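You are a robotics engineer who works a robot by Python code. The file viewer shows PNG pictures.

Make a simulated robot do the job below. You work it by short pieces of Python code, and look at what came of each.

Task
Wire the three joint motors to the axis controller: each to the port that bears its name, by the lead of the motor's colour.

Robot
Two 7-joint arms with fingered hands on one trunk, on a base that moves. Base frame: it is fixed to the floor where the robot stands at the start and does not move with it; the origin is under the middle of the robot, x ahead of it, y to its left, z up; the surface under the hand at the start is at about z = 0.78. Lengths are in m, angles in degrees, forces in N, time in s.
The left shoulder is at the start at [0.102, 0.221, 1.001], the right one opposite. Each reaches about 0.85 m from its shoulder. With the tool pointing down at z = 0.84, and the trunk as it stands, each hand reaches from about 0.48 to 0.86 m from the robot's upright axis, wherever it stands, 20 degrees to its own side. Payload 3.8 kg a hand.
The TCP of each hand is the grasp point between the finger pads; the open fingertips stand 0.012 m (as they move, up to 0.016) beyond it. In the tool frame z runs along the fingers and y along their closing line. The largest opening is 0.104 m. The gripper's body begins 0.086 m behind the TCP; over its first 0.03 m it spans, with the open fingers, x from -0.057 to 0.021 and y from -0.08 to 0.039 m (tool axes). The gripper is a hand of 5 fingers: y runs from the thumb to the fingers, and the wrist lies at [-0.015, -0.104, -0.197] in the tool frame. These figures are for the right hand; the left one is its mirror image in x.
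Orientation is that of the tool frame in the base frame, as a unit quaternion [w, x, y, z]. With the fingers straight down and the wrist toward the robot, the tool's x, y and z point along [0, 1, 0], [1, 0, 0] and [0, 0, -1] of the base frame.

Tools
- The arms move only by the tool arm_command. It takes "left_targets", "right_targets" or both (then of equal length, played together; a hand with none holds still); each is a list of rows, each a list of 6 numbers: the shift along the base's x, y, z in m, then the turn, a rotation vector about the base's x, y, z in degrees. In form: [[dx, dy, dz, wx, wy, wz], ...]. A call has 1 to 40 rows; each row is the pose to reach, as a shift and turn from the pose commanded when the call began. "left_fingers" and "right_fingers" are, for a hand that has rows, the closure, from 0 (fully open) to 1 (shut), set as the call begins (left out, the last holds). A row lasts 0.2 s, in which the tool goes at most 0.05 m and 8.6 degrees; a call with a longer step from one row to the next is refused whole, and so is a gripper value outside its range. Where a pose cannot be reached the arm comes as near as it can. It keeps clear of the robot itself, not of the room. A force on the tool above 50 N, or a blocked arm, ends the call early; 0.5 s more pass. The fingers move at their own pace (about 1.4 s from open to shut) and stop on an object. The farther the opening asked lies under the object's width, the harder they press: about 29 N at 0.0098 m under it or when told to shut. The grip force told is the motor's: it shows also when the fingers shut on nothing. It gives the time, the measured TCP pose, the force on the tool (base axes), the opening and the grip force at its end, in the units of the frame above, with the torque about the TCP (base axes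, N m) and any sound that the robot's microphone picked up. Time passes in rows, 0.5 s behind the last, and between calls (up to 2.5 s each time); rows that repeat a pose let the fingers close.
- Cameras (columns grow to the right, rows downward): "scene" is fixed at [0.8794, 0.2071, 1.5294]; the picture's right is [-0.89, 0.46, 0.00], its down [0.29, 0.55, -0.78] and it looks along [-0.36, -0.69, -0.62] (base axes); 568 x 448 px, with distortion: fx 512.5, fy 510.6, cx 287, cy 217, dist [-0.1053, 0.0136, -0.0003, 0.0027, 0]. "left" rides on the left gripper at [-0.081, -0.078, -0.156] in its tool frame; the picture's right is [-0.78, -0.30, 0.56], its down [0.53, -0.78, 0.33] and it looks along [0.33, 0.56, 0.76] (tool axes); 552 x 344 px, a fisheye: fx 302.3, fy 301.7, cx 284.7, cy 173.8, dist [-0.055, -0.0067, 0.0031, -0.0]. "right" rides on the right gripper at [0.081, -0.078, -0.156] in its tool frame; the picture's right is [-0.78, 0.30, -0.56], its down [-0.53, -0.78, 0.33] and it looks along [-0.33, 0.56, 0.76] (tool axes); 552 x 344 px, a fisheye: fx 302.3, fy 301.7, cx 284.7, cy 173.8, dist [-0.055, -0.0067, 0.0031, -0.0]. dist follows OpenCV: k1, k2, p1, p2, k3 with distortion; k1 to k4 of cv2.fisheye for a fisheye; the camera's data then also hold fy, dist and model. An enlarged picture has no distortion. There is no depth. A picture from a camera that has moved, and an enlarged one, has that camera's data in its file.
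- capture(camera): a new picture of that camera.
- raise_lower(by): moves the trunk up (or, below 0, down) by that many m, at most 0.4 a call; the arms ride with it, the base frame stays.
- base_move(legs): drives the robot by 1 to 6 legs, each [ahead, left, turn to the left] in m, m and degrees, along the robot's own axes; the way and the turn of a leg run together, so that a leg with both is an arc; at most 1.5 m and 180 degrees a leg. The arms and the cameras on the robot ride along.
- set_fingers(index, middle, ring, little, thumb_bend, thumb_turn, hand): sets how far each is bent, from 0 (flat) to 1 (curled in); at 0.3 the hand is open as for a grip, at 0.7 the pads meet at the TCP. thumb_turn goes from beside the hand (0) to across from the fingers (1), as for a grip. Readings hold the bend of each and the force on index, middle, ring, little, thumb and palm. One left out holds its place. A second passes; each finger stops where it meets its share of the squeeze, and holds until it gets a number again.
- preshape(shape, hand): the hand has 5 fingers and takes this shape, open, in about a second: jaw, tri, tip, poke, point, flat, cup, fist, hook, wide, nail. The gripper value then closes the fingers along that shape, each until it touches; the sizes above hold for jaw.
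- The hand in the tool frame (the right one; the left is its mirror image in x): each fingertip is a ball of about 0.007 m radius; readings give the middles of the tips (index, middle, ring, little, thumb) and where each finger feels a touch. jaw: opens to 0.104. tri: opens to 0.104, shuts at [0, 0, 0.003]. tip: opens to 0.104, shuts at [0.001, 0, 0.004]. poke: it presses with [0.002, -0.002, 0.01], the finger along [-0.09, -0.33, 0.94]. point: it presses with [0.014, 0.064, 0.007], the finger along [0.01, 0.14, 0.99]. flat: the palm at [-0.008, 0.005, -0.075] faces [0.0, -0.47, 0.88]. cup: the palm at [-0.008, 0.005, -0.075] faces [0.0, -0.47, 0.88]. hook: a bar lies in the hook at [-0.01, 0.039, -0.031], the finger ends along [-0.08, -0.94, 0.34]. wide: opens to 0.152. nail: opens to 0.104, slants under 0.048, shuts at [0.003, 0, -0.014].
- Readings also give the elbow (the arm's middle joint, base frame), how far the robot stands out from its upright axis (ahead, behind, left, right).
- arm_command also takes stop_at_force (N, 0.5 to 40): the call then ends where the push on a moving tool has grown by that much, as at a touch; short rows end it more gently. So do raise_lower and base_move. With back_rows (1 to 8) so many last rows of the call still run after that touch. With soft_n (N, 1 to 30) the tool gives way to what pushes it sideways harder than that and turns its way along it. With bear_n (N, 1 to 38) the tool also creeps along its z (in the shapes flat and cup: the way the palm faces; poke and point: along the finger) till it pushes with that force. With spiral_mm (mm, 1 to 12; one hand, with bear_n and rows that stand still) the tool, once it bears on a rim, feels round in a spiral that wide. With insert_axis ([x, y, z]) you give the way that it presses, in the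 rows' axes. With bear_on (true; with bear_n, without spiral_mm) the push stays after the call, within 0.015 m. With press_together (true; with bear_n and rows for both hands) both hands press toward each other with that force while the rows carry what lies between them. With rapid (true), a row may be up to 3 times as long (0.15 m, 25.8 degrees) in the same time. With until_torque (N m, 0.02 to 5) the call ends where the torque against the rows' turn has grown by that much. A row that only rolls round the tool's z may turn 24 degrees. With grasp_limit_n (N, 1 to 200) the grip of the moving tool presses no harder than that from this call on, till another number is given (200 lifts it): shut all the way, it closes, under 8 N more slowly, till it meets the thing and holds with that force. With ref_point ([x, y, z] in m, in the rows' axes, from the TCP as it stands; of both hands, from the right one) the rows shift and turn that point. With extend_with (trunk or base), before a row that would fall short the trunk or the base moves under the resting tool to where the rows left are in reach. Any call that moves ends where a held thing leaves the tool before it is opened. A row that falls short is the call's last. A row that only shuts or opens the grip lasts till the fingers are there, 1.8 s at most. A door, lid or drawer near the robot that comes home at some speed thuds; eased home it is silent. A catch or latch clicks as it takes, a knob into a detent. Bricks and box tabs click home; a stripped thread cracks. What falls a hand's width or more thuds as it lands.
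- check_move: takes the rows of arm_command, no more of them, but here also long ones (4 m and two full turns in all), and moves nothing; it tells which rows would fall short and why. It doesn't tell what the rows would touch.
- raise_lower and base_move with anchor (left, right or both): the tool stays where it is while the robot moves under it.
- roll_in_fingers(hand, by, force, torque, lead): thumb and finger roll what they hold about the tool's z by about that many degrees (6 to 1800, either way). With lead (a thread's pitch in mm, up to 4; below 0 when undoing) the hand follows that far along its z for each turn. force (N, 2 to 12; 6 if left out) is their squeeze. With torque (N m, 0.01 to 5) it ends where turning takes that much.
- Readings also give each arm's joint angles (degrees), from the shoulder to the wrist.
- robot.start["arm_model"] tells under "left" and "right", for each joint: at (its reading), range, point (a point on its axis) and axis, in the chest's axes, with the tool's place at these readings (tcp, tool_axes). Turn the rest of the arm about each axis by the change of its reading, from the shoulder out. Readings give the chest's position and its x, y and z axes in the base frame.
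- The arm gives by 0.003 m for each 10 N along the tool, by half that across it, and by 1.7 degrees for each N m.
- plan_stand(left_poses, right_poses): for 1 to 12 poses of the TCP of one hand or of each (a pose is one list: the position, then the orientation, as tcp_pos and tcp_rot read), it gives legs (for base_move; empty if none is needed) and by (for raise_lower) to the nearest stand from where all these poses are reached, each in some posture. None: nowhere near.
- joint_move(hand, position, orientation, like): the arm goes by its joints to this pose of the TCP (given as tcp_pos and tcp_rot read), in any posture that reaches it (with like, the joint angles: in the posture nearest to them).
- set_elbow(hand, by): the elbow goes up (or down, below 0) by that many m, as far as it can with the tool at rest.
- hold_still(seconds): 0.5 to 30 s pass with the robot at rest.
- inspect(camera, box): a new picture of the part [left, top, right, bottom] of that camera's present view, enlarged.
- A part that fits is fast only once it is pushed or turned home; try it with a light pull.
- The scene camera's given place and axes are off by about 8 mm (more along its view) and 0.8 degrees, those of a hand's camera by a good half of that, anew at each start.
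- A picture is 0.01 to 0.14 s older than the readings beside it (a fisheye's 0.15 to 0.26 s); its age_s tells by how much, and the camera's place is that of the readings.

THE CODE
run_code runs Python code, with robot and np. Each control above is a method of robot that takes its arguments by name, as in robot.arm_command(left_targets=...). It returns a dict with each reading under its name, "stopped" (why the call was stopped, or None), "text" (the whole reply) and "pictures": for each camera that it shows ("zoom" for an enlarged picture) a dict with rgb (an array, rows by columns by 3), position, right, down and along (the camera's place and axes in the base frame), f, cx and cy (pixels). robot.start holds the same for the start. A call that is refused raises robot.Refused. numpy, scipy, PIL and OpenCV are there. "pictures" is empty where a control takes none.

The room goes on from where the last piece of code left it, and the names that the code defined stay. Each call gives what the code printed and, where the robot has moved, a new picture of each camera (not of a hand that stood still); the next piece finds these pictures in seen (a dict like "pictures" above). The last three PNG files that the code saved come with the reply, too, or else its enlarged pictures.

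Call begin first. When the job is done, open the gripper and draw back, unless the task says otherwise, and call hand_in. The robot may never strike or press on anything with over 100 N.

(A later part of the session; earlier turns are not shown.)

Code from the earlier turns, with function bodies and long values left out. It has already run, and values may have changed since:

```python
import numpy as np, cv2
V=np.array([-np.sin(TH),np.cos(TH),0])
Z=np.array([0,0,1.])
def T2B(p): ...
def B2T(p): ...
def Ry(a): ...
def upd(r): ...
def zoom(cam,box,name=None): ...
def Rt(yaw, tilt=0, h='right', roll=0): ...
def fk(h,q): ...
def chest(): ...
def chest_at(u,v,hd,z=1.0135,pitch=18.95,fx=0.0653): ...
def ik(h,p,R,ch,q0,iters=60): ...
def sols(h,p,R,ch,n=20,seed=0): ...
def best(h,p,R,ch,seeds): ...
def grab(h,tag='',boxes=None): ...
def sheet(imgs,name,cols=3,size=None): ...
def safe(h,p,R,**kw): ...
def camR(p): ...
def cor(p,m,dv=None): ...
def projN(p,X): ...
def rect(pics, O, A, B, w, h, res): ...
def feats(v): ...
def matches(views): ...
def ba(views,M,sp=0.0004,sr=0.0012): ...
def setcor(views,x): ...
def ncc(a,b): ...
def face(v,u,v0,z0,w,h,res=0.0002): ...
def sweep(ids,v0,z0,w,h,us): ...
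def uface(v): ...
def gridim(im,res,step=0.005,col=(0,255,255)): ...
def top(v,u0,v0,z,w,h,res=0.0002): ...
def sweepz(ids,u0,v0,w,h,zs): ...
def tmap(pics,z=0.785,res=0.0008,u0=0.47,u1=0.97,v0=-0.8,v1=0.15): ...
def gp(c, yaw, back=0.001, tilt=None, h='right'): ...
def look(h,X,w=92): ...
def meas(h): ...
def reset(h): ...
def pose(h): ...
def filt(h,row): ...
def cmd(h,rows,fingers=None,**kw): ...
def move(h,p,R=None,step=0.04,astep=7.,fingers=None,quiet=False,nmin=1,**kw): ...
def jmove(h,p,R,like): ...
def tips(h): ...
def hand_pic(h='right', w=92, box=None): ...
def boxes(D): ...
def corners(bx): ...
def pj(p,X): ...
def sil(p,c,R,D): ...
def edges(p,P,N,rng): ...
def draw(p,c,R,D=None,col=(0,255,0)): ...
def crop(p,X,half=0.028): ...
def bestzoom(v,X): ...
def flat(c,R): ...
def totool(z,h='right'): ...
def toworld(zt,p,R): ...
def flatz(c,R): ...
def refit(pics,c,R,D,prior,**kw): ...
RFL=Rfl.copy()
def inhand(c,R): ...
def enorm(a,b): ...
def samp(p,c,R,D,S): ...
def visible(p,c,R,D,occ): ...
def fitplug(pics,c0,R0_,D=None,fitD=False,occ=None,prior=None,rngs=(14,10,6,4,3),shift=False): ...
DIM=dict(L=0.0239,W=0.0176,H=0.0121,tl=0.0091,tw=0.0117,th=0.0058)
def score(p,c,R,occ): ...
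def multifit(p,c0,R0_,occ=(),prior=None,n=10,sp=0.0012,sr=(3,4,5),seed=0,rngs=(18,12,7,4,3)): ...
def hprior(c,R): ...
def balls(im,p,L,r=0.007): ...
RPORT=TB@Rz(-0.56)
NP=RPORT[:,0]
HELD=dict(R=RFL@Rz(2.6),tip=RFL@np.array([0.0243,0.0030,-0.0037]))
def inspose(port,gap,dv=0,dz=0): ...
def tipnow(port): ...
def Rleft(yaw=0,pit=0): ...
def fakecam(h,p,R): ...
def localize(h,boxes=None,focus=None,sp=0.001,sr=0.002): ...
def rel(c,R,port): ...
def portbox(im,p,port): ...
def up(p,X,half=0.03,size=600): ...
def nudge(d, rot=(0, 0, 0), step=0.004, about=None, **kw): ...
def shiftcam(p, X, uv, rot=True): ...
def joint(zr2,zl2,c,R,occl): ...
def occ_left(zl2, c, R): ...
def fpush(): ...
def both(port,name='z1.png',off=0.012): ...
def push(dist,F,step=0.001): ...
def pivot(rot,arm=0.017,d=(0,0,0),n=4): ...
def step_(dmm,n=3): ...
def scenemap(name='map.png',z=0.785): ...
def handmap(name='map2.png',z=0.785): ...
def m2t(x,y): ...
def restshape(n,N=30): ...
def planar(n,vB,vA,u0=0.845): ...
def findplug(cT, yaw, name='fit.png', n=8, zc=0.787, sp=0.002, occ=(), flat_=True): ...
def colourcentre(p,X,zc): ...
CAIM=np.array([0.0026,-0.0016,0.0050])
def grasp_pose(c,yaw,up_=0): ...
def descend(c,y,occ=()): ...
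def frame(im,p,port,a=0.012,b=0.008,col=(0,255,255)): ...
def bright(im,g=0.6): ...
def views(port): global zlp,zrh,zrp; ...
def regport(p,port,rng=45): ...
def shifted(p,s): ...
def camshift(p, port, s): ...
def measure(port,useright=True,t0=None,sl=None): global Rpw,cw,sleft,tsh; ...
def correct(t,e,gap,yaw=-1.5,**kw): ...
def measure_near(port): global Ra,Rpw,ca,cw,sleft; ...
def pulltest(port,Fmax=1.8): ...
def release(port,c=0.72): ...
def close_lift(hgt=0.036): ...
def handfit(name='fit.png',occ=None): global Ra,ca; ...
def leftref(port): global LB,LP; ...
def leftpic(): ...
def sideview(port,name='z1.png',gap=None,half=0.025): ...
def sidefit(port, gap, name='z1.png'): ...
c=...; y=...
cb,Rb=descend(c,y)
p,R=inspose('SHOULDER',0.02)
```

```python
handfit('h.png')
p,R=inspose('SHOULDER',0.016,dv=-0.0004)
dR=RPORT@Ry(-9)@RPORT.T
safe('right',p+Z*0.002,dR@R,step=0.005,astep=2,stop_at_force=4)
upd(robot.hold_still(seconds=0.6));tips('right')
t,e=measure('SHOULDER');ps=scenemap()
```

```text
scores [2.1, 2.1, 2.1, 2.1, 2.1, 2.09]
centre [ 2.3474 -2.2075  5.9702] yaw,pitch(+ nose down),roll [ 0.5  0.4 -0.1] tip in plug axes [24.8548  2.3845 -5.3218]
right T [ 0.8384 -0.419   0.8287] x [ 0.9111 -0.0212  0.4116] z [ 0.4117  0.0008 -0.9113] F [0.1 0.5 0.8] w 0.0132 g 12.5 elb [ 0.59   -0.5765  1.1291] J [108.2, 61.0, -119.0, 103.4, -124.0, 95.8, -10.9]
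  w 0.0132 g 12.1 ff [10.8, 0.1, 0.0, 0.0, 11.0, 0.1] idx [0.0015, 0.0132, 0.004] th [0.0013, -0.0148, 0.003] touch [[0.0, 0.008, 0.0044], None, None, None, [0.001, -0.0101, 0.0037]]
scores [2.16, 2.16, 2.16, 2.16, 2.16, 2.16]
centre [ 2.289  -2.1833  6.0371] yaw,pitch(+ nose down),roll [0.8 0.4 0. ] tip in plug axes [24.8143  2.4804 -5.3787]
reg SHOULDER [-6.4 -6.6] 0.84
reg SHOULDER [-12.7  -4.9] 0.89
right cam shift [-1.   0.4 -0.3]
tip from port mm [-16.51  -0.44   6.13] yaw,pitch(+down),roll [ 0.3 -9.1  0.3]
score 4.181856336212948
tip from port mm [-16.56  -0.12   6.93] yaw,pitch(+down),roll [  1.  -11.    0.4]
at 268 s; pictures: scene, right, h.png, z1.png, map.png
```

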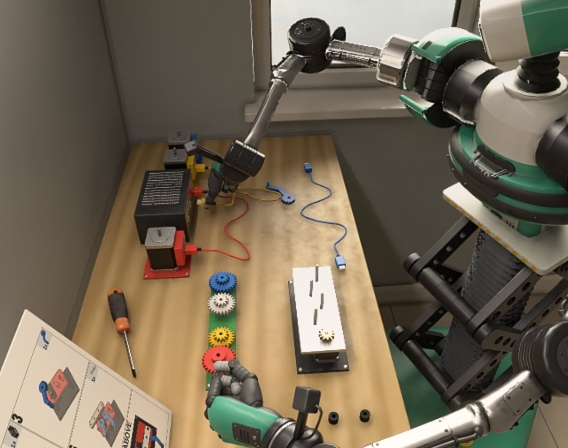

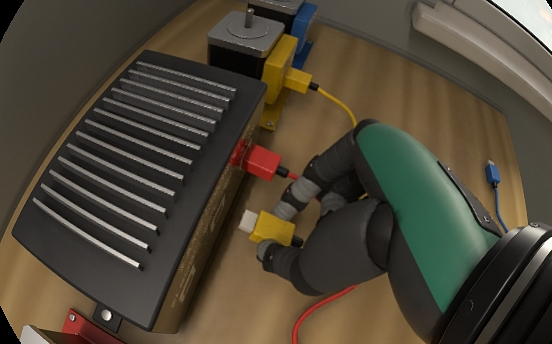

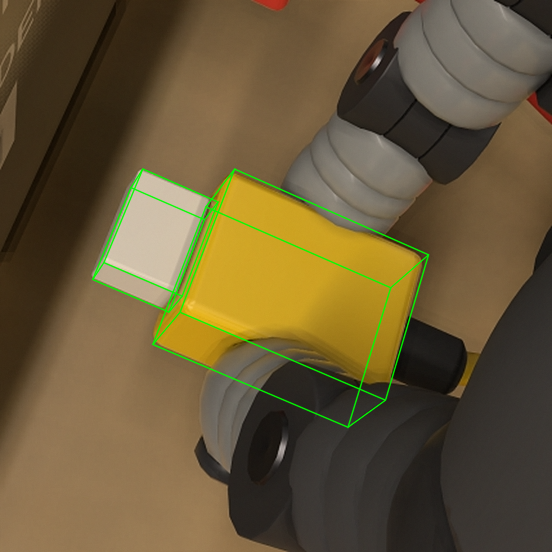

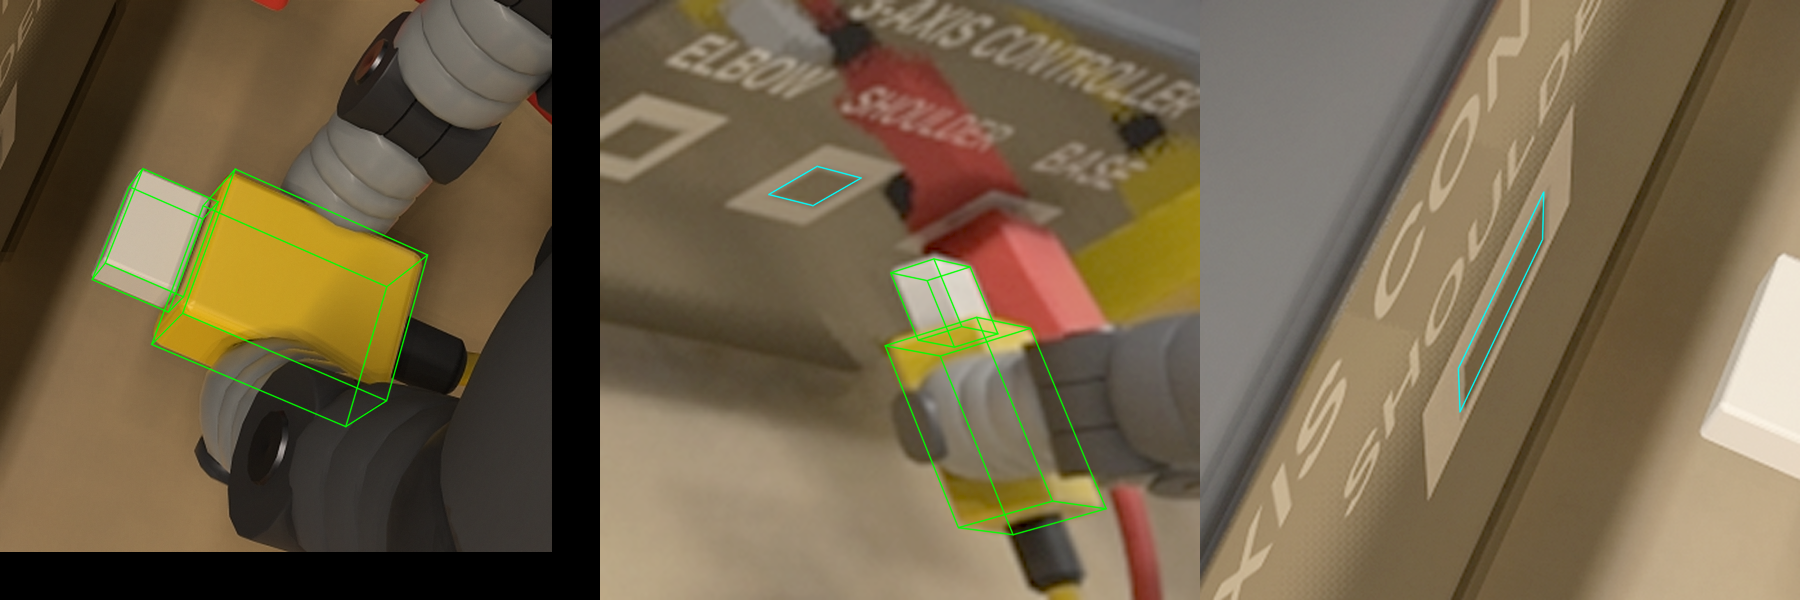

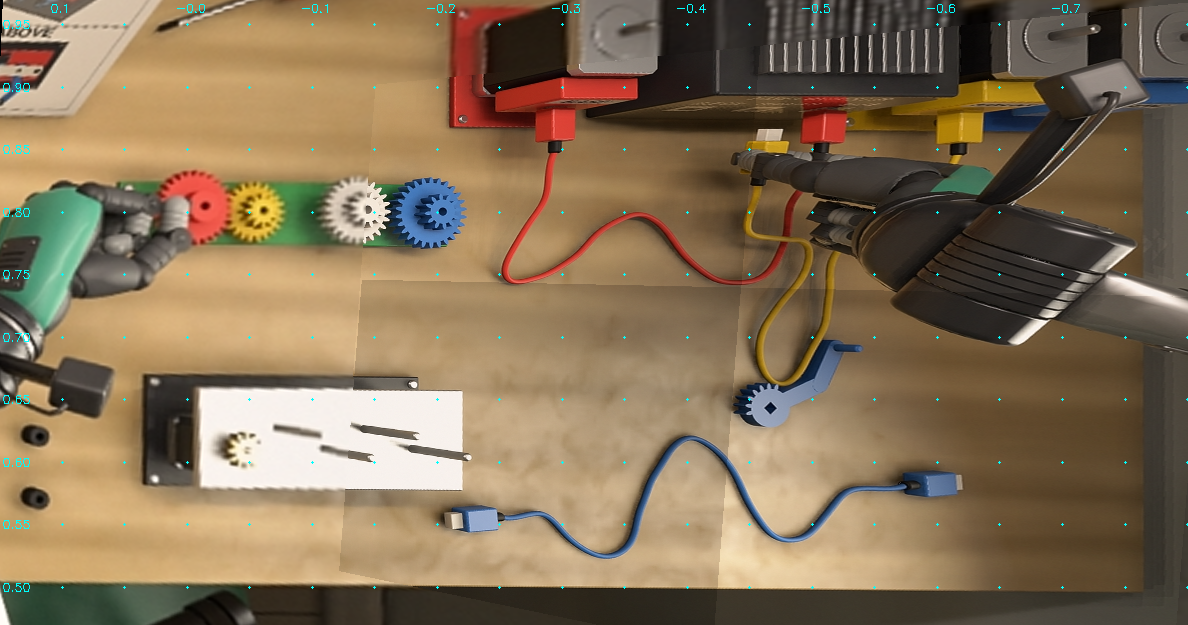

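```python
leftref('SHOULDER')
correct(t,e,0.005,stop_at_force=3);upd(robot.hold_still(seconds=0.6));tips('right')
t,e=sidefit('SHOULDER',0.005)
```

```text
reg SHOULDER [-12.9  -4.9] 0.89
right T [ 0.8507 -0.4181  0.8265] x [ 0.9713 -0.0613  0.2298] z [ 0.2294 -0.0141 -0.9732] F [-0.6 -0.1 -0.6] w 0.0132 g 12.0 elb [ 0.6052 -0.5519  1.129 ] J [107.0, 55.3, -116.3, 90.6, -113.4, 97.6, -22.0]
  w 0.0132 g 12.3 ff [11.0, 0.0, 0.1, 0.0, 10.9, 0.0] idx [0.0015, 0.0132, 0.004] th [0.0013, -0.0148, 0.003] touch [[0.0004, 0.0082, 0.0033], None, None, None, [0.0007, -0.0102, 0.0032]]
scores [1.91, 1.89, 1.89, 1.88, 1.87, 1.86, 1.86, 1.86]
tip from port mm [-5.21  0.03  0.89] yaw,pitch(+down),roll [ 0.1 -1.2 -0. ]
at 270 s; pictures: scene, right, z1.png
```

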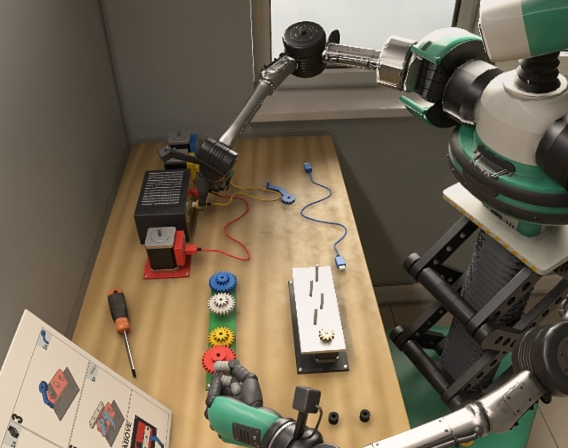

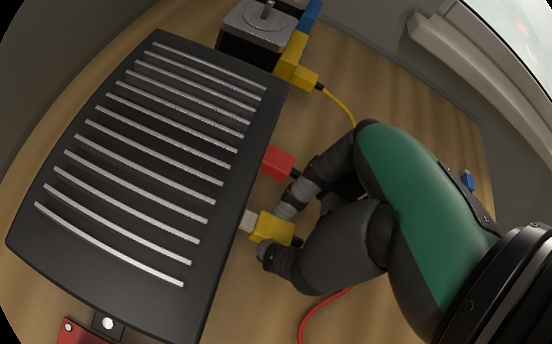

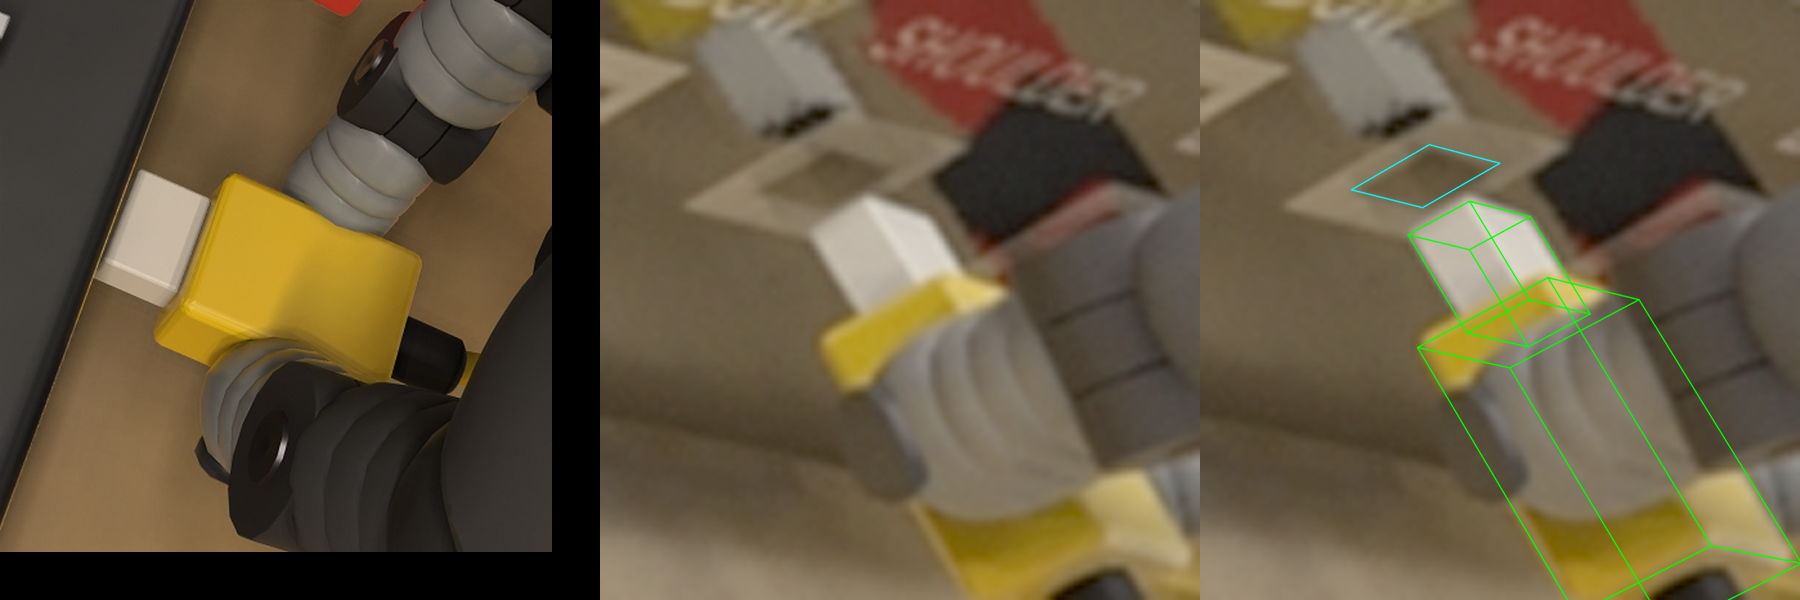

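```python
nudge([1,0,-1.1],(0,0.8,0))
p_s=pose('right')[0]
r=push(0.010,4)
zt=sideview('SHOULDER','z0.png',gap=0.007)
```

```text
right T [ 0.8517 -0.418   0.8255] x [ 0.9742 -0.061   0.2171] z [ 0.2167 -0.0142 -0.9761] F [ 0.2 -0.4  0. ] w 0.0132 g 11.9 elb [ 0.6068 -0.5502  1.128 ] J [106.7, 54.9, -116.2, 89.6, -112.9, 97.6, -22.6]
STOPPED stopped in row 10 (right hand): the force on the tool changed by as much as was asked; the commanded pose now lies on the row's line, as far along as the tool got
went [ 7.9  0.4 -1. ] F [-2.4 -0.1  0.2] T [-0.01  0.04  0.  ] []
  w 0.0132 g 11.7 ff [11.0, 0.1, 0.0, 0.0, 11.1, 0.0] idx [0.0015, 0.0132, 0.004] th [0.0013, -0.0148, 0.003] touch [[0.0014, 0.0085, 0.0036], None, None, None, [0.0011, -0.0104, 0.0033]]
at 273 s; pictures: scene, right, z0.png
```

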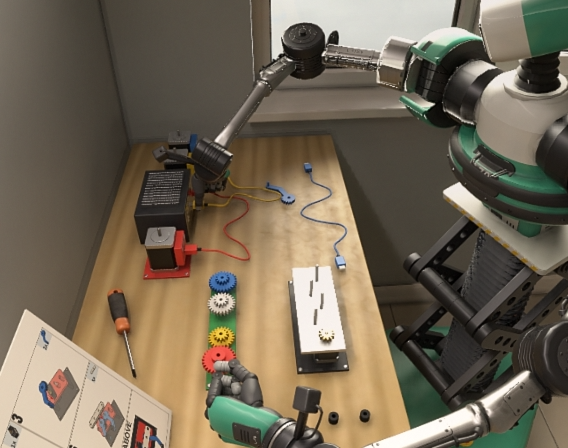

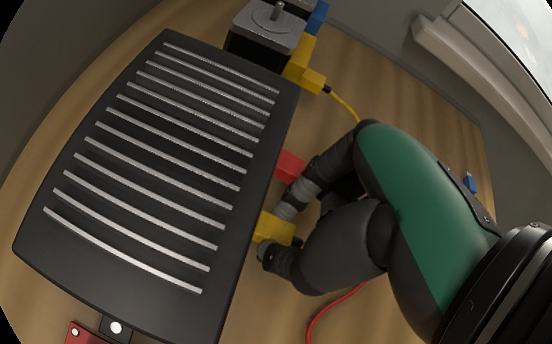

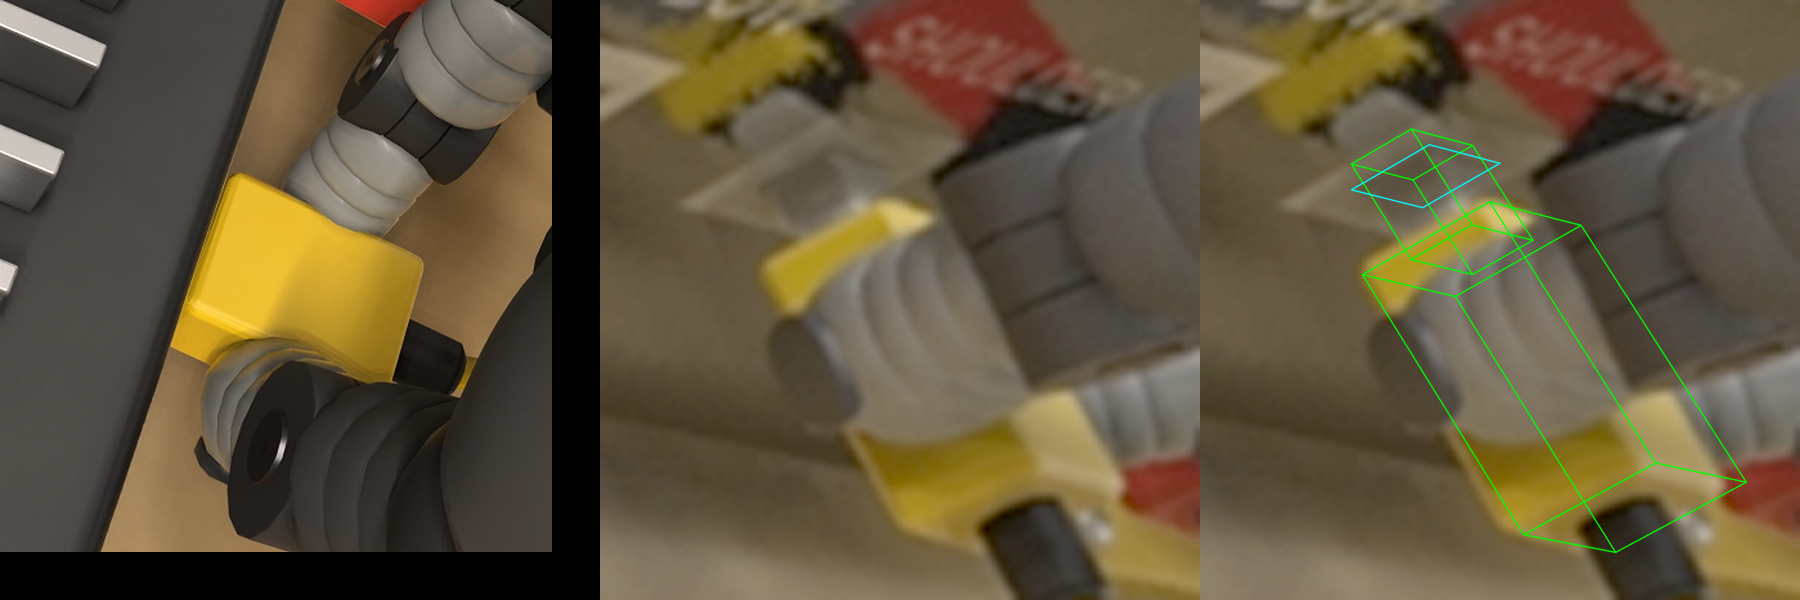

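```python
cmd('right',[[0,0,0.0006,0,0,0]]*2,fingers=1.0,grasp_limit_n=17)
r=push(0.012,9)
r=push(0.010,8,step=0.0008)
zt=sideview('SHOULDER','z0.png',gap=0.0)
r=push(0.008,8,step=0.0005)
zt=sideview('SHOULDER','z1.png',gap=0.0)
```

```text
STOPPED stopped in row 10 (right hand): the force on the tool changed by as much as was asked; the commanded pose now lies on the row's line, as far along as the tool got
went [10.4  2.9  0.5] F [-5.8  2.5  1.9] T [-0.01 -0.01  0.03] []
  w 0.0117 g 17.1 ff [14.6, 0.1, 0.0, 0.0, 16.1, 0.0] idx [0.0009, 0.0104, 0.0034] th [0.0012, -0.015, 0.0027] touch [[0.0009, 0.0102, 0.0042], None, None, None, [0.0008, -0.0092, 0.0031]]
went [16.3  0.9  0.9] F [-14.5   0.5   0.3] T [-0.    0.01  0.03] []
  w 0.0116 g 16.5 ff [15.6, 0.1, 0.0, 0.0, 15.9, 0.1] idx [0.0009, 0.0104, 0.0034] th [-0.0005, -0.0144, 0.0021] touch [[0.0008, 0.0085, 0.004], None, None, None, [-0.0018, -0.0095, 0.0019]]
went [21.8  0.2 -0.2] F [-16.9   0.1   0.8] T [-0.01  0.01 -0.11] []
  w 0.0117 g 17.3 ff [18.7, 0.0, 0.0, 0.1, 15.3, 0.0] idx [0.0011, 0.0121, 0.0039] th [-0.0029, -0.0129, 0.0019] touch [[0.0015, 0.0105, 0.0052], None, None, None, [-0.003, -0.008, 0.0017]]
at 283 s; pictures: scene, right, z0.png, z1.png
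```

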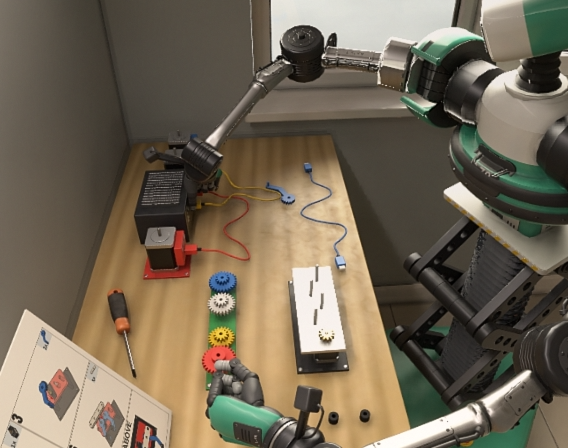

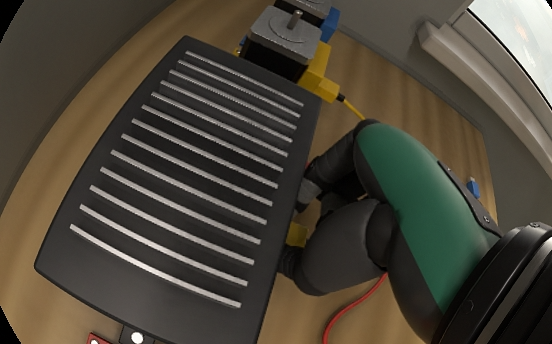

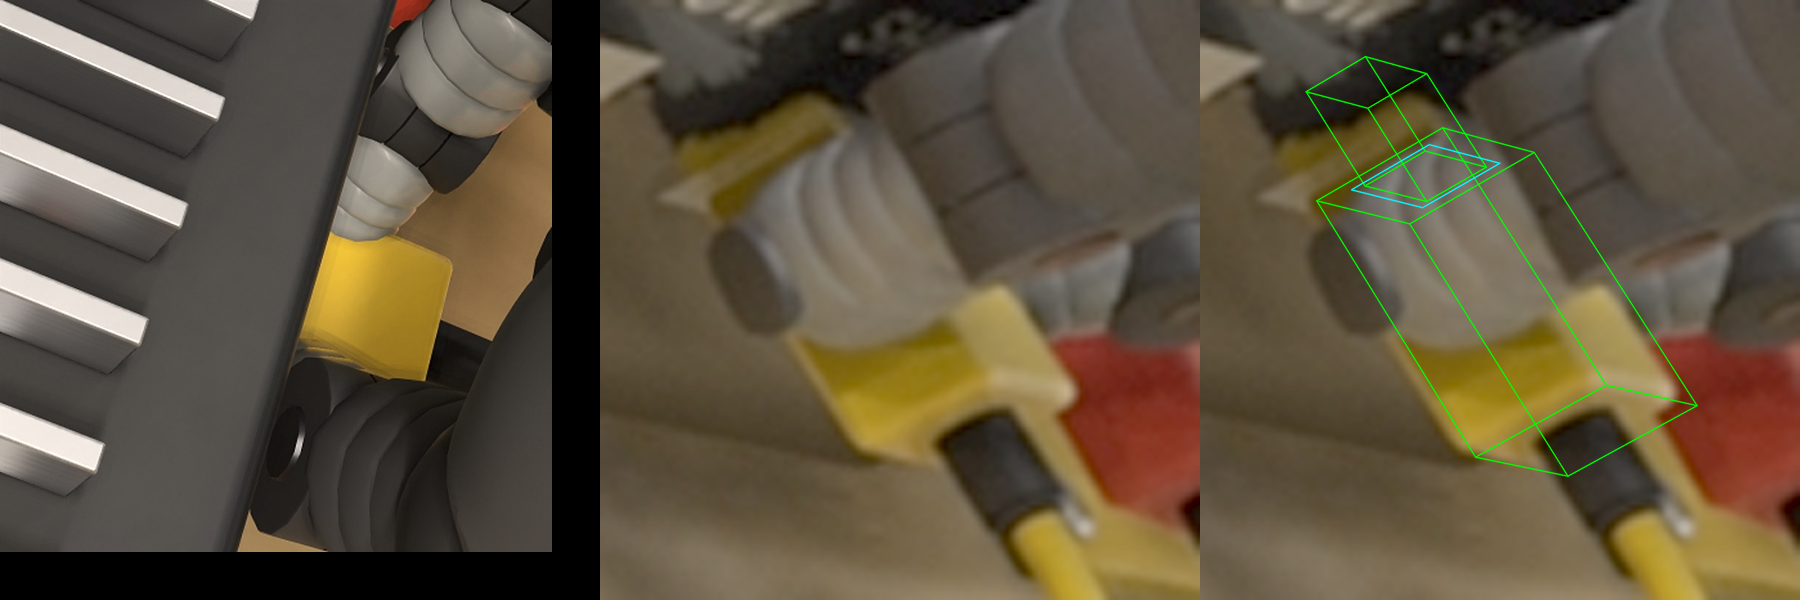

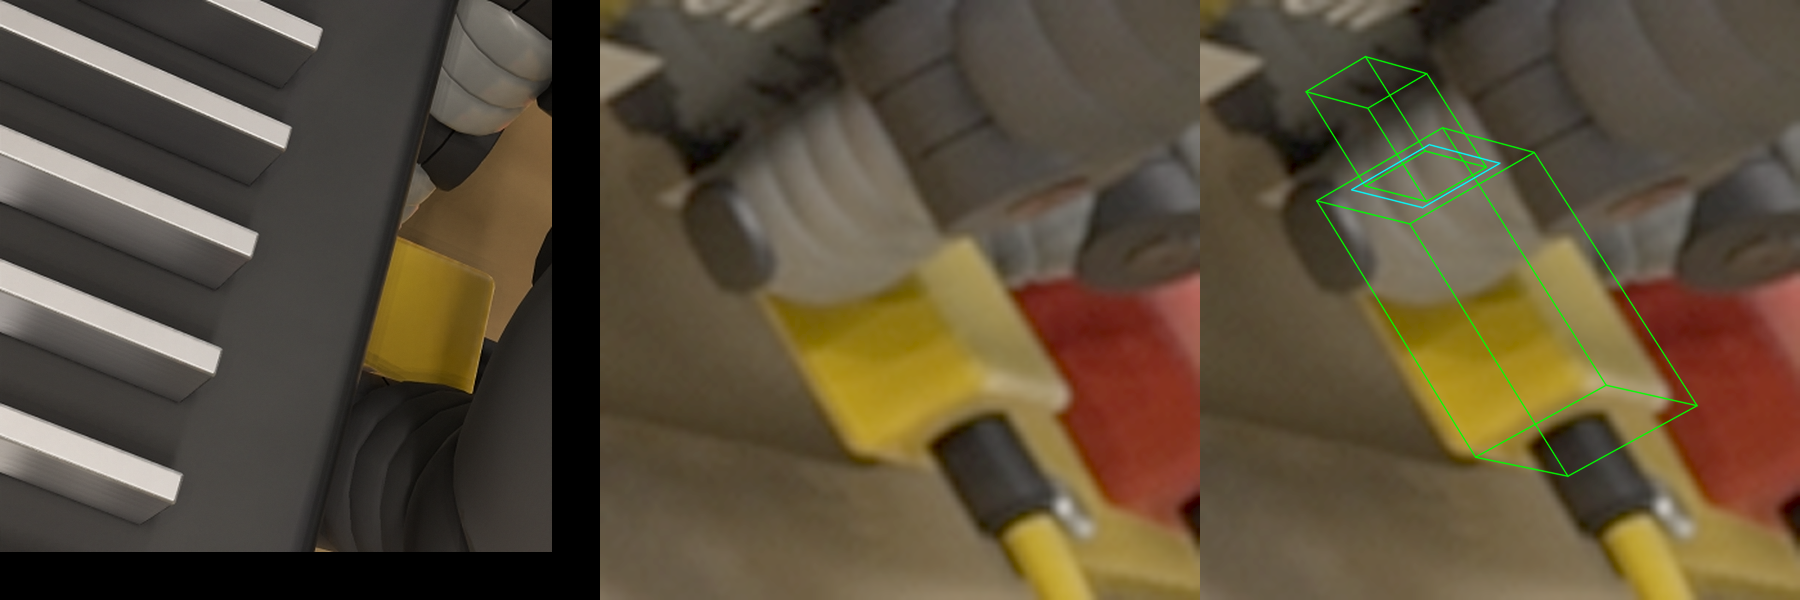

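```python
step_([-3,0,0],4)
pulltest('SHOULDER',1.3);release('SHOULDER',0.74);ps=scenemap()
```

```text
went [21.8 -0.2  0.1] F [-13.3  -0.1  -0.1]
went [21.6 -0.2  0.2] F [-11.5  -0.8  -0.9]
went [21.2  0.1  0.1] F [-10.4  -1.1  -2.2]
went [21.6  1.5  1.3] F [-8.3  1.6 -1. ]
went [21.2  1.5  1.1] F [-7.2  0.4  0.8]
went [21.1  1.5  1.2] F [-6.5 -0.6 -0.4]
went [20.7  0.6 -0.1] F [-4.2 -0.2  0.5]
went [20.5  0.6 -0. ] F [-3.7 -0.4 -0.9]
went [20.5  0.6 -0. ] F [-3.7 -0.8 -1. ]
went [19.1 -1.   0.7] F [-3.   0.2 -1.9]
went [19.  -1.3  0.8] F [-1.6  1.2 -1.6]
went [19.3 -1.3  0.9] F [-4.2  1.1 -2.1]
  w 0.0259 g 0.0 ff [0.1, 0.1, 0.0, 0.0, 0.8, 0.1] idx [0.0002, 0.0207, 0.0039] th [0.0003, -0.0217, 0.0043] touch [None, None, None, None, [0.007, -0.0219, 0.0053]]
[-0.4  0.2  0.8]
right T [ 0.867  -0.4183  0.8482] x [ 0.975  -0.0592  0.214 ] z [ 0.2135 -0.0147 -0.9768] F [-0.3  0.5  0.8] w 0.0283 g 0.1 elb [ 0.6057 -0.5464  1.1342] J [108.1, 53.9, -114.4, 86.1, -112.4, 99.1, -26.6]
right T [ 0.8269 -0.4177  0.9081] x [ 0.9748 -0.0596  0.215 ] z [ 0.2145 -0.0148 -0.9766] F [ 0.1 -0.7 -1.2] w 0.0283 g 0.0 elb [ 0.5898 -0.5769  1.1506] J [114.8, 60.6, -111.8, 99.0, -110.8, 108.7, -24.6]
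at 300 s; pictures: scene, right, z0.png, z1.png, map.png
```

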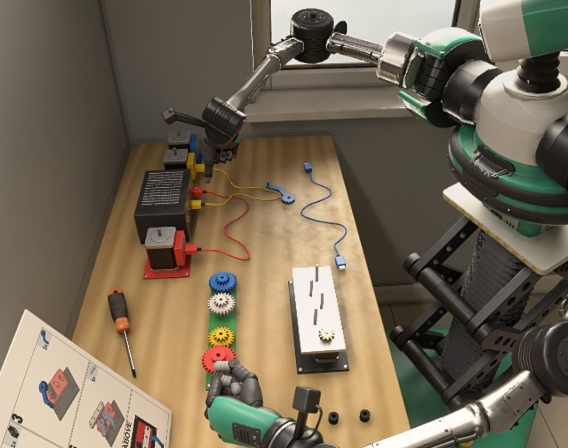

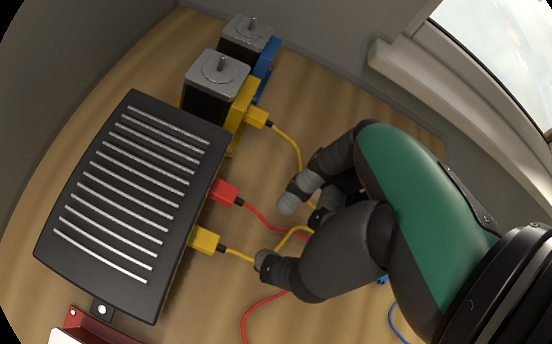

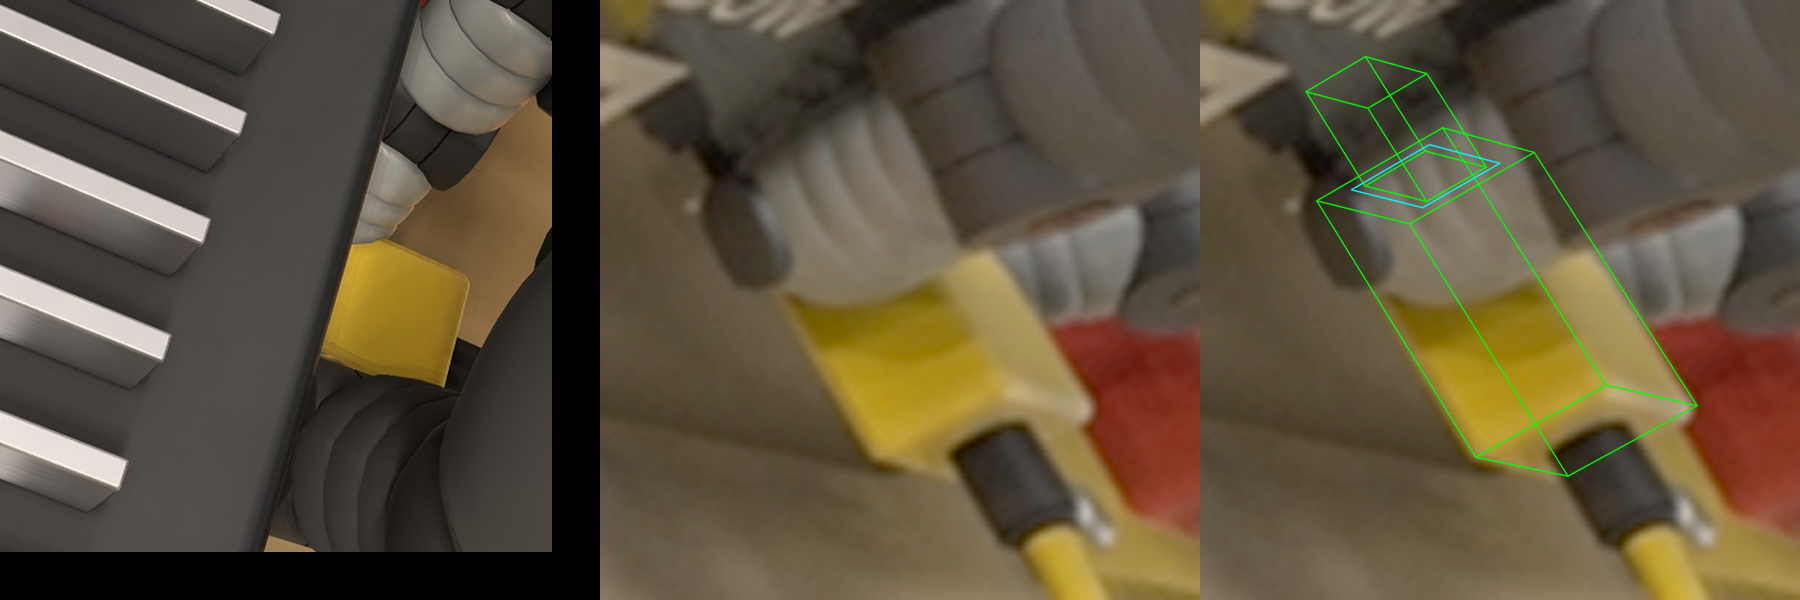

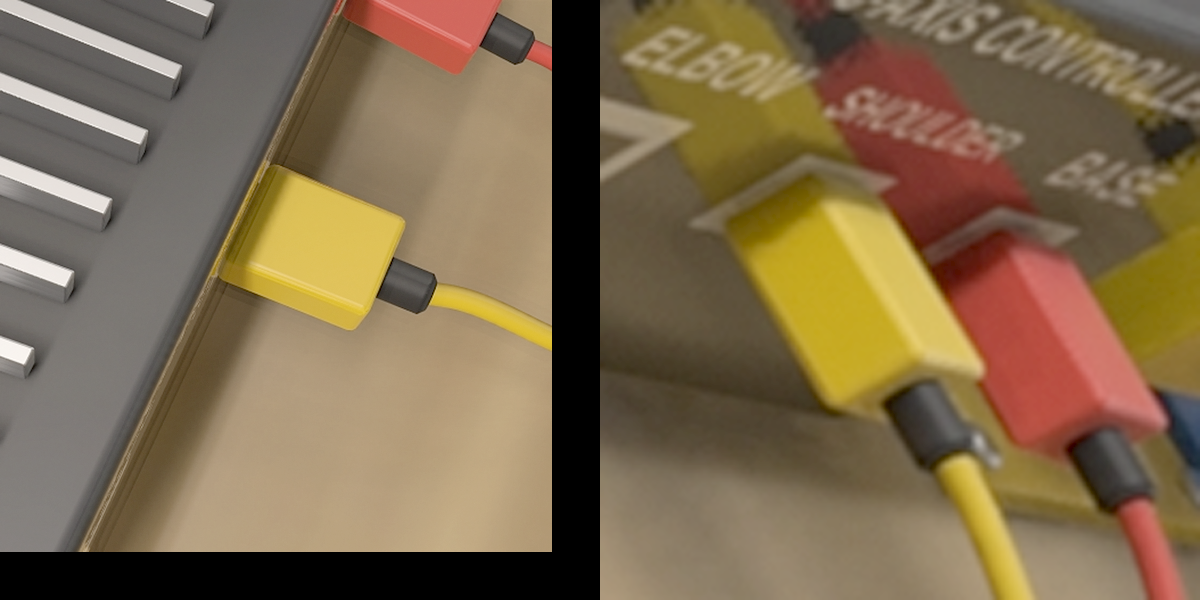

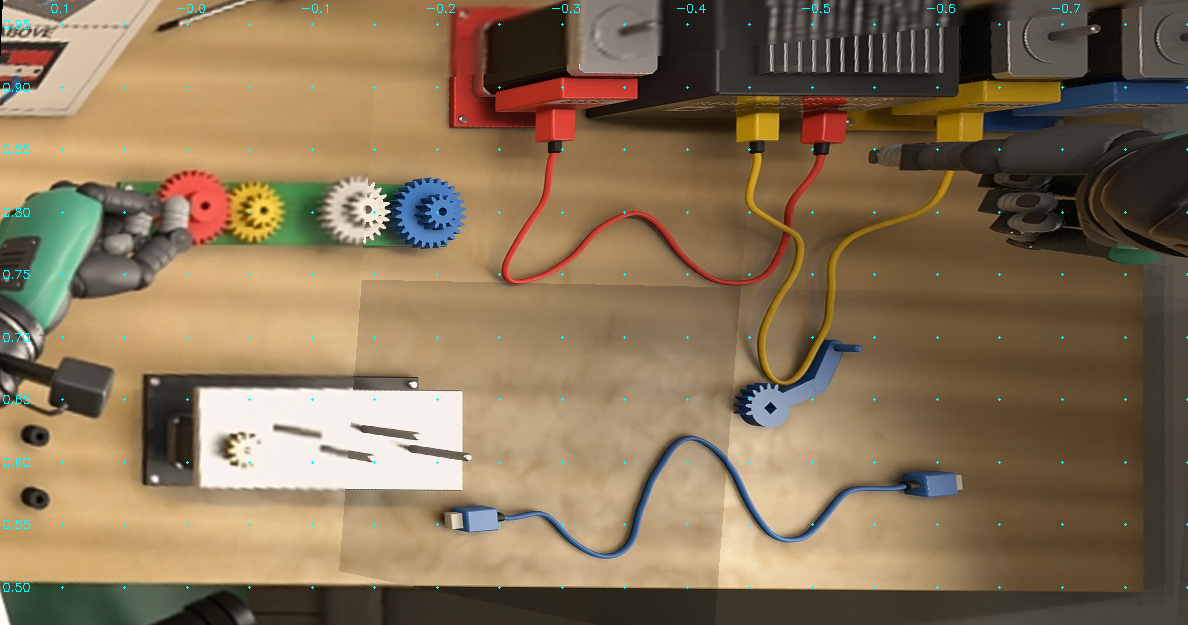

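```python
HELD['R']=RFL.copy();HELD['tip']=CAIM+RFL[:,0]*(DIM['L']/2+DIM['tl'])
p,R=inspose('SHOULDER',-0.009+0.003,dv=-0.0004,dz=0.0005)
cmd('right',[[0]*6]*2,fingers=0.72)
safe('right',p+Z*0.03-NP*0.003,R,step=0.02)
move('right',p,R,step=0.004,stop_at_force=3);tips('right')
p_s=pose('right')[0]
cmd('right',[[0]*6]*4,fingers=1.0,grasp_limit_n=6);cmd('right',[[0]*6]*3,fingers=1.0,grasp_limit_n=12);tips('right');print(fpush())
sideview('SHOULDER','z2.png',gap=0.0)
```

```text
right T [ 0.8575 -0.4173  0.8558] x [ 0.9662 -0.012   0.2574] z [ 0.2574 -0.0036 -0.9663] F [0.7 1.7 0.2] w 0.0299 g 0.0 elb [ 0.5976 -0.5574  1.1343] J [108.6, 57.4, -113.7, 92.9, -116.1, 99.5, -25.1]
right T [ 0.8607 -0.4184  0.8252] x [ 0.9665 -0.0125  0.2565] z [ 0.2566  0.0008 -0.9665] F [-0.   0.5  0.6] w 0.0299 g 0.0 elb [ 0.603  -0.5555  1.127 ] J [107.1, 56.1, -116.5, 90.8, -116.0, 95.2, -23.6]
  w 0.0299 g 0.0 ff [0.0, 0.0, 0.0, 0.1, 0.1, 0.0] idx [-0.0003, 0.0223, 0.0033] th [-0.0007, -0.0226, 0.0026] touch [None, None, None, None, [0.007, -0.0219, 0.0053]]
  w 0.0125 g 12.4 ff [10.6, 0.0, 0.0, 0.0, 10.6, 0.1] idx [0.001, 0.013, 0.004] th [-0.0007, -0.0146, 0.0033] touch [[0.0006, 0.0082, 0.0044], None, None, None, [0.0004, -0.01, 0.0033]]
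[-0.7 -0.1 -0.5]
at 306 s; pictures: scene, right, z2.png
```

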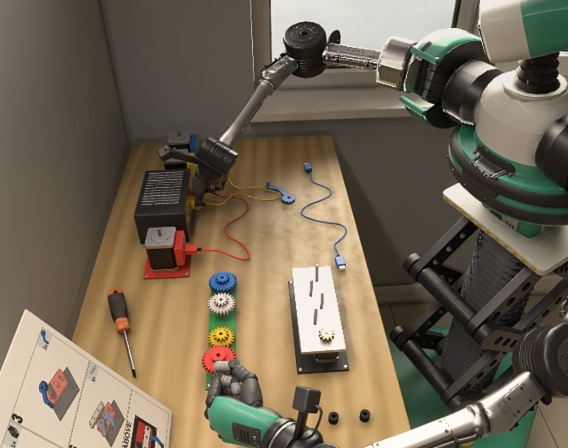

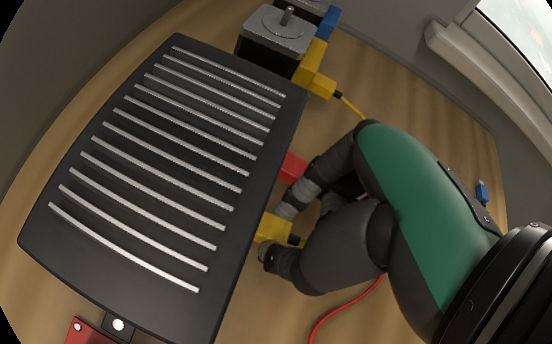

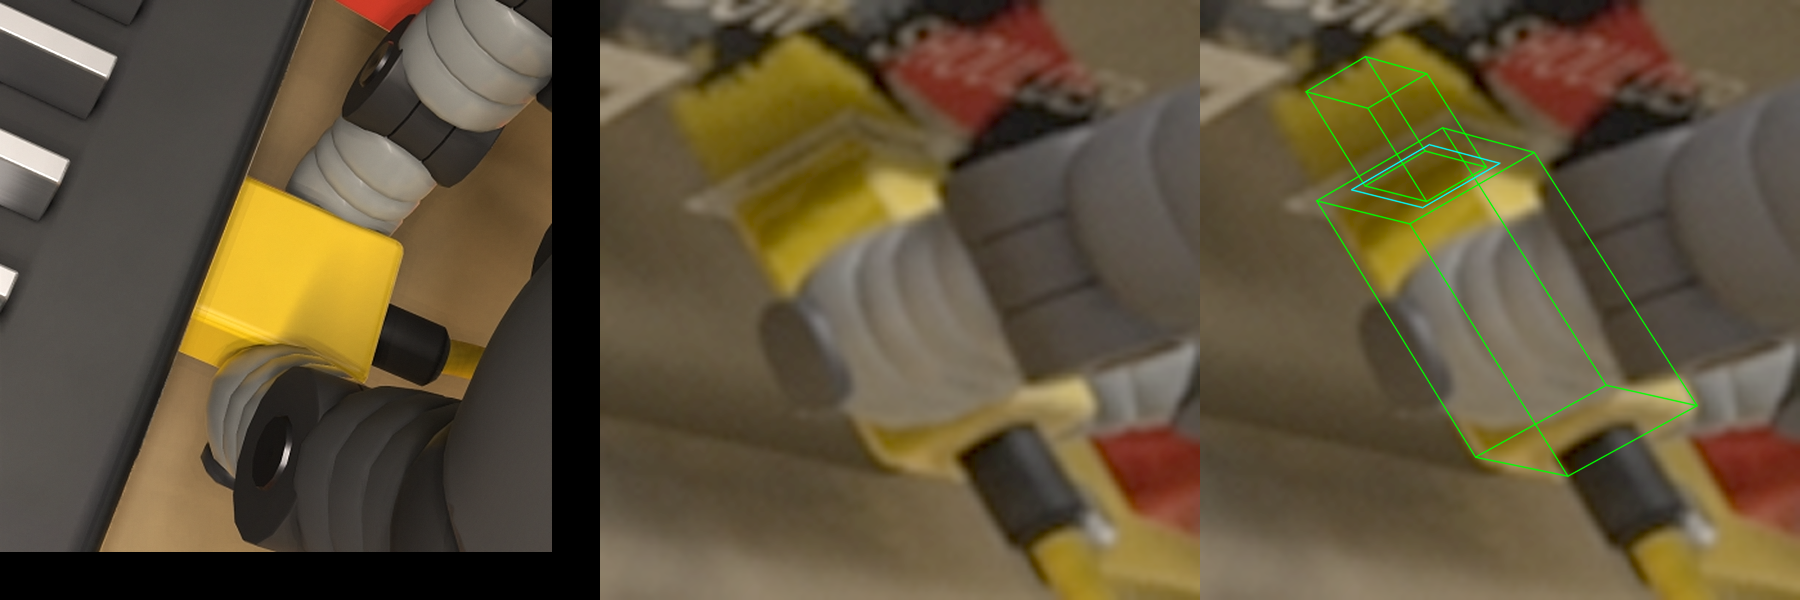

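```python
pulltest('SHOULDER',1.6)
r=push(0.008,7,step=0.0005)
step_([-2,0,0],3)
release('SHOULDER',0.74)
ch=chest();print(B2T(ch[0]))
for n,(cT,yaw) in dict(bluA=([0.587,-0.60,0.787],-178),bluB=([0.557,-0.232,0.787],0)).items():
    for hgt in (0,0.12):
        p,R=grasp_pose(T2B(cT),yaw,hgt);S=sols('right',p,R,ch,30);S.sort(key=lambda s:-s[1][1]);print(n,hgt,len(S))
        for s_ in S[:6]:print('   ',s_[0].round(),s_[1].round(2),round(s_[2]))
```

```text
went [ 0.3 -0.5 -1. ] F [0.3 0.9 0.7]
went [-0.1 -0.4 -1.2] F [ 0.8 -0.2  1.4]
went [ 0.8 -0.7 -1. ] F [ 1.3 -0.7  0.4]
went [ 0.3 -0.9 -1.3] F [ 3.4  0.2 -0.1]
went [ 0.8 -0.8 -1.1] F [ 1.1  0.2 -0.1]
STOPPED stopped in row 13 (right hand): the force on the tool changed by as much as was asked; the commanded pose now lies on the row's line, as far along as the tool got
went [ 0.6 -1.1  0.6] F [-4.7  0.2  0.6] T [-0.   -0.02  0.  ] []
  w 0.0115 g 12.0 ff [10.5, 0.1, 0.0, 0.0, 11.2, 0.0] idx [0.0008, 0.0127, 0.004] th [-0.0004, -0.0155, 0.0028] touch [[0.0009, 0.0082, 0.0038], None, None, None, [-0.0004, -0.01, 0.0032]]
went [ 0.  -1.   0.7] F [-1.4  0.7 -0.3]
  w 0.0243 g 0.1 ff [0.0, 0.1, 0.1, 0.1, 0.1, 0.1] idx [-0.0005, 0.0212, 0.004] th [0.0005, -0.0222, 0.0034] touch [[0.0009, 0.0081, 0.0041], None, None, None, [-0.0004, -0.0094, 0.0027]]
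[-0.6 -0.4  0.3]
right T [ 0.8568 -0.4187  0.8481] x [ 0.9672 -0.0169  0.2535] z [ 0.2536  0.0034 -0.9673] F [0.  0.4 0.2] w 0.0243 g 0.0 elb [ 0.5985 -0.5594  1.1326] J [109.3, 57.5, -115.2, 93.1, -115.4, 98.3, -24.6]
right T [ 0.8173 -0.4179  0.9077] x [ 0.9672 -0.0166  0.2537] z [ 0.2537  0.0035 -0.9673] F [ 0.4  0.7 -0.1] w 0.0243 g 0.0 elb [ 0.5813 -0.5878  1.1455] J [115.6, 63.9, -112.2, 105.2, -113.5, 107.9, -23.5]
[ 0.2192 -0.2324  1.1246]
bluA 0 19
    [ 97. -20. 112. 114.  61.  72. -57.] [ 0.57 -0.24  1.09] 3
    [ 97. -20. 112. 114.  61.  72. -57.] [ 0.57 -0.24  1.09] 3
    [111. -13. 124. 114.  46.  61. -48.] [ 0.59 -0.27  1.16] 10
    [  49.  -20.   68.  114.  -87. -112.  114.] [ 0.48 -0.28  0.9 ] 3
    [ 49. -20.  68. 114.  93. 112. -66.] [ 0.48 -0.28  0.9 ] 3
    [  49.  -20.   68.  114.  -87. -112.  114.] [ 0.48 -0.28  0.9 ] 3
bluA 0.12 13
    [122. -20. 111. 120.  37.  73. -53.] [ 0.56 -0.25  1.21] 3
    [122. -20. 111. 120.  36.  73. -53.] [ 0.56 -0.25  1.21] 3
    [ 70. -20.  68. 120.  69. 108. -79.] [ 0.54 -0.25  0.99] 3
    [ 70. -20.  68. 120.  69. 108. -79.] [ 0.54 -0.25  0.99] 3
    [ 67. -19.  66. 120.  70. 110. -80.] [ 0.54 -0.26  0.97] 4
    [ 65. -18.  64. 120.  71. 112. -81.] [ 0.54 -0.27  0.96] 3
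bluB 0 0
bluB 0.12 0
at 320 s; pictures: scene, right, z0.png, z1.png
```

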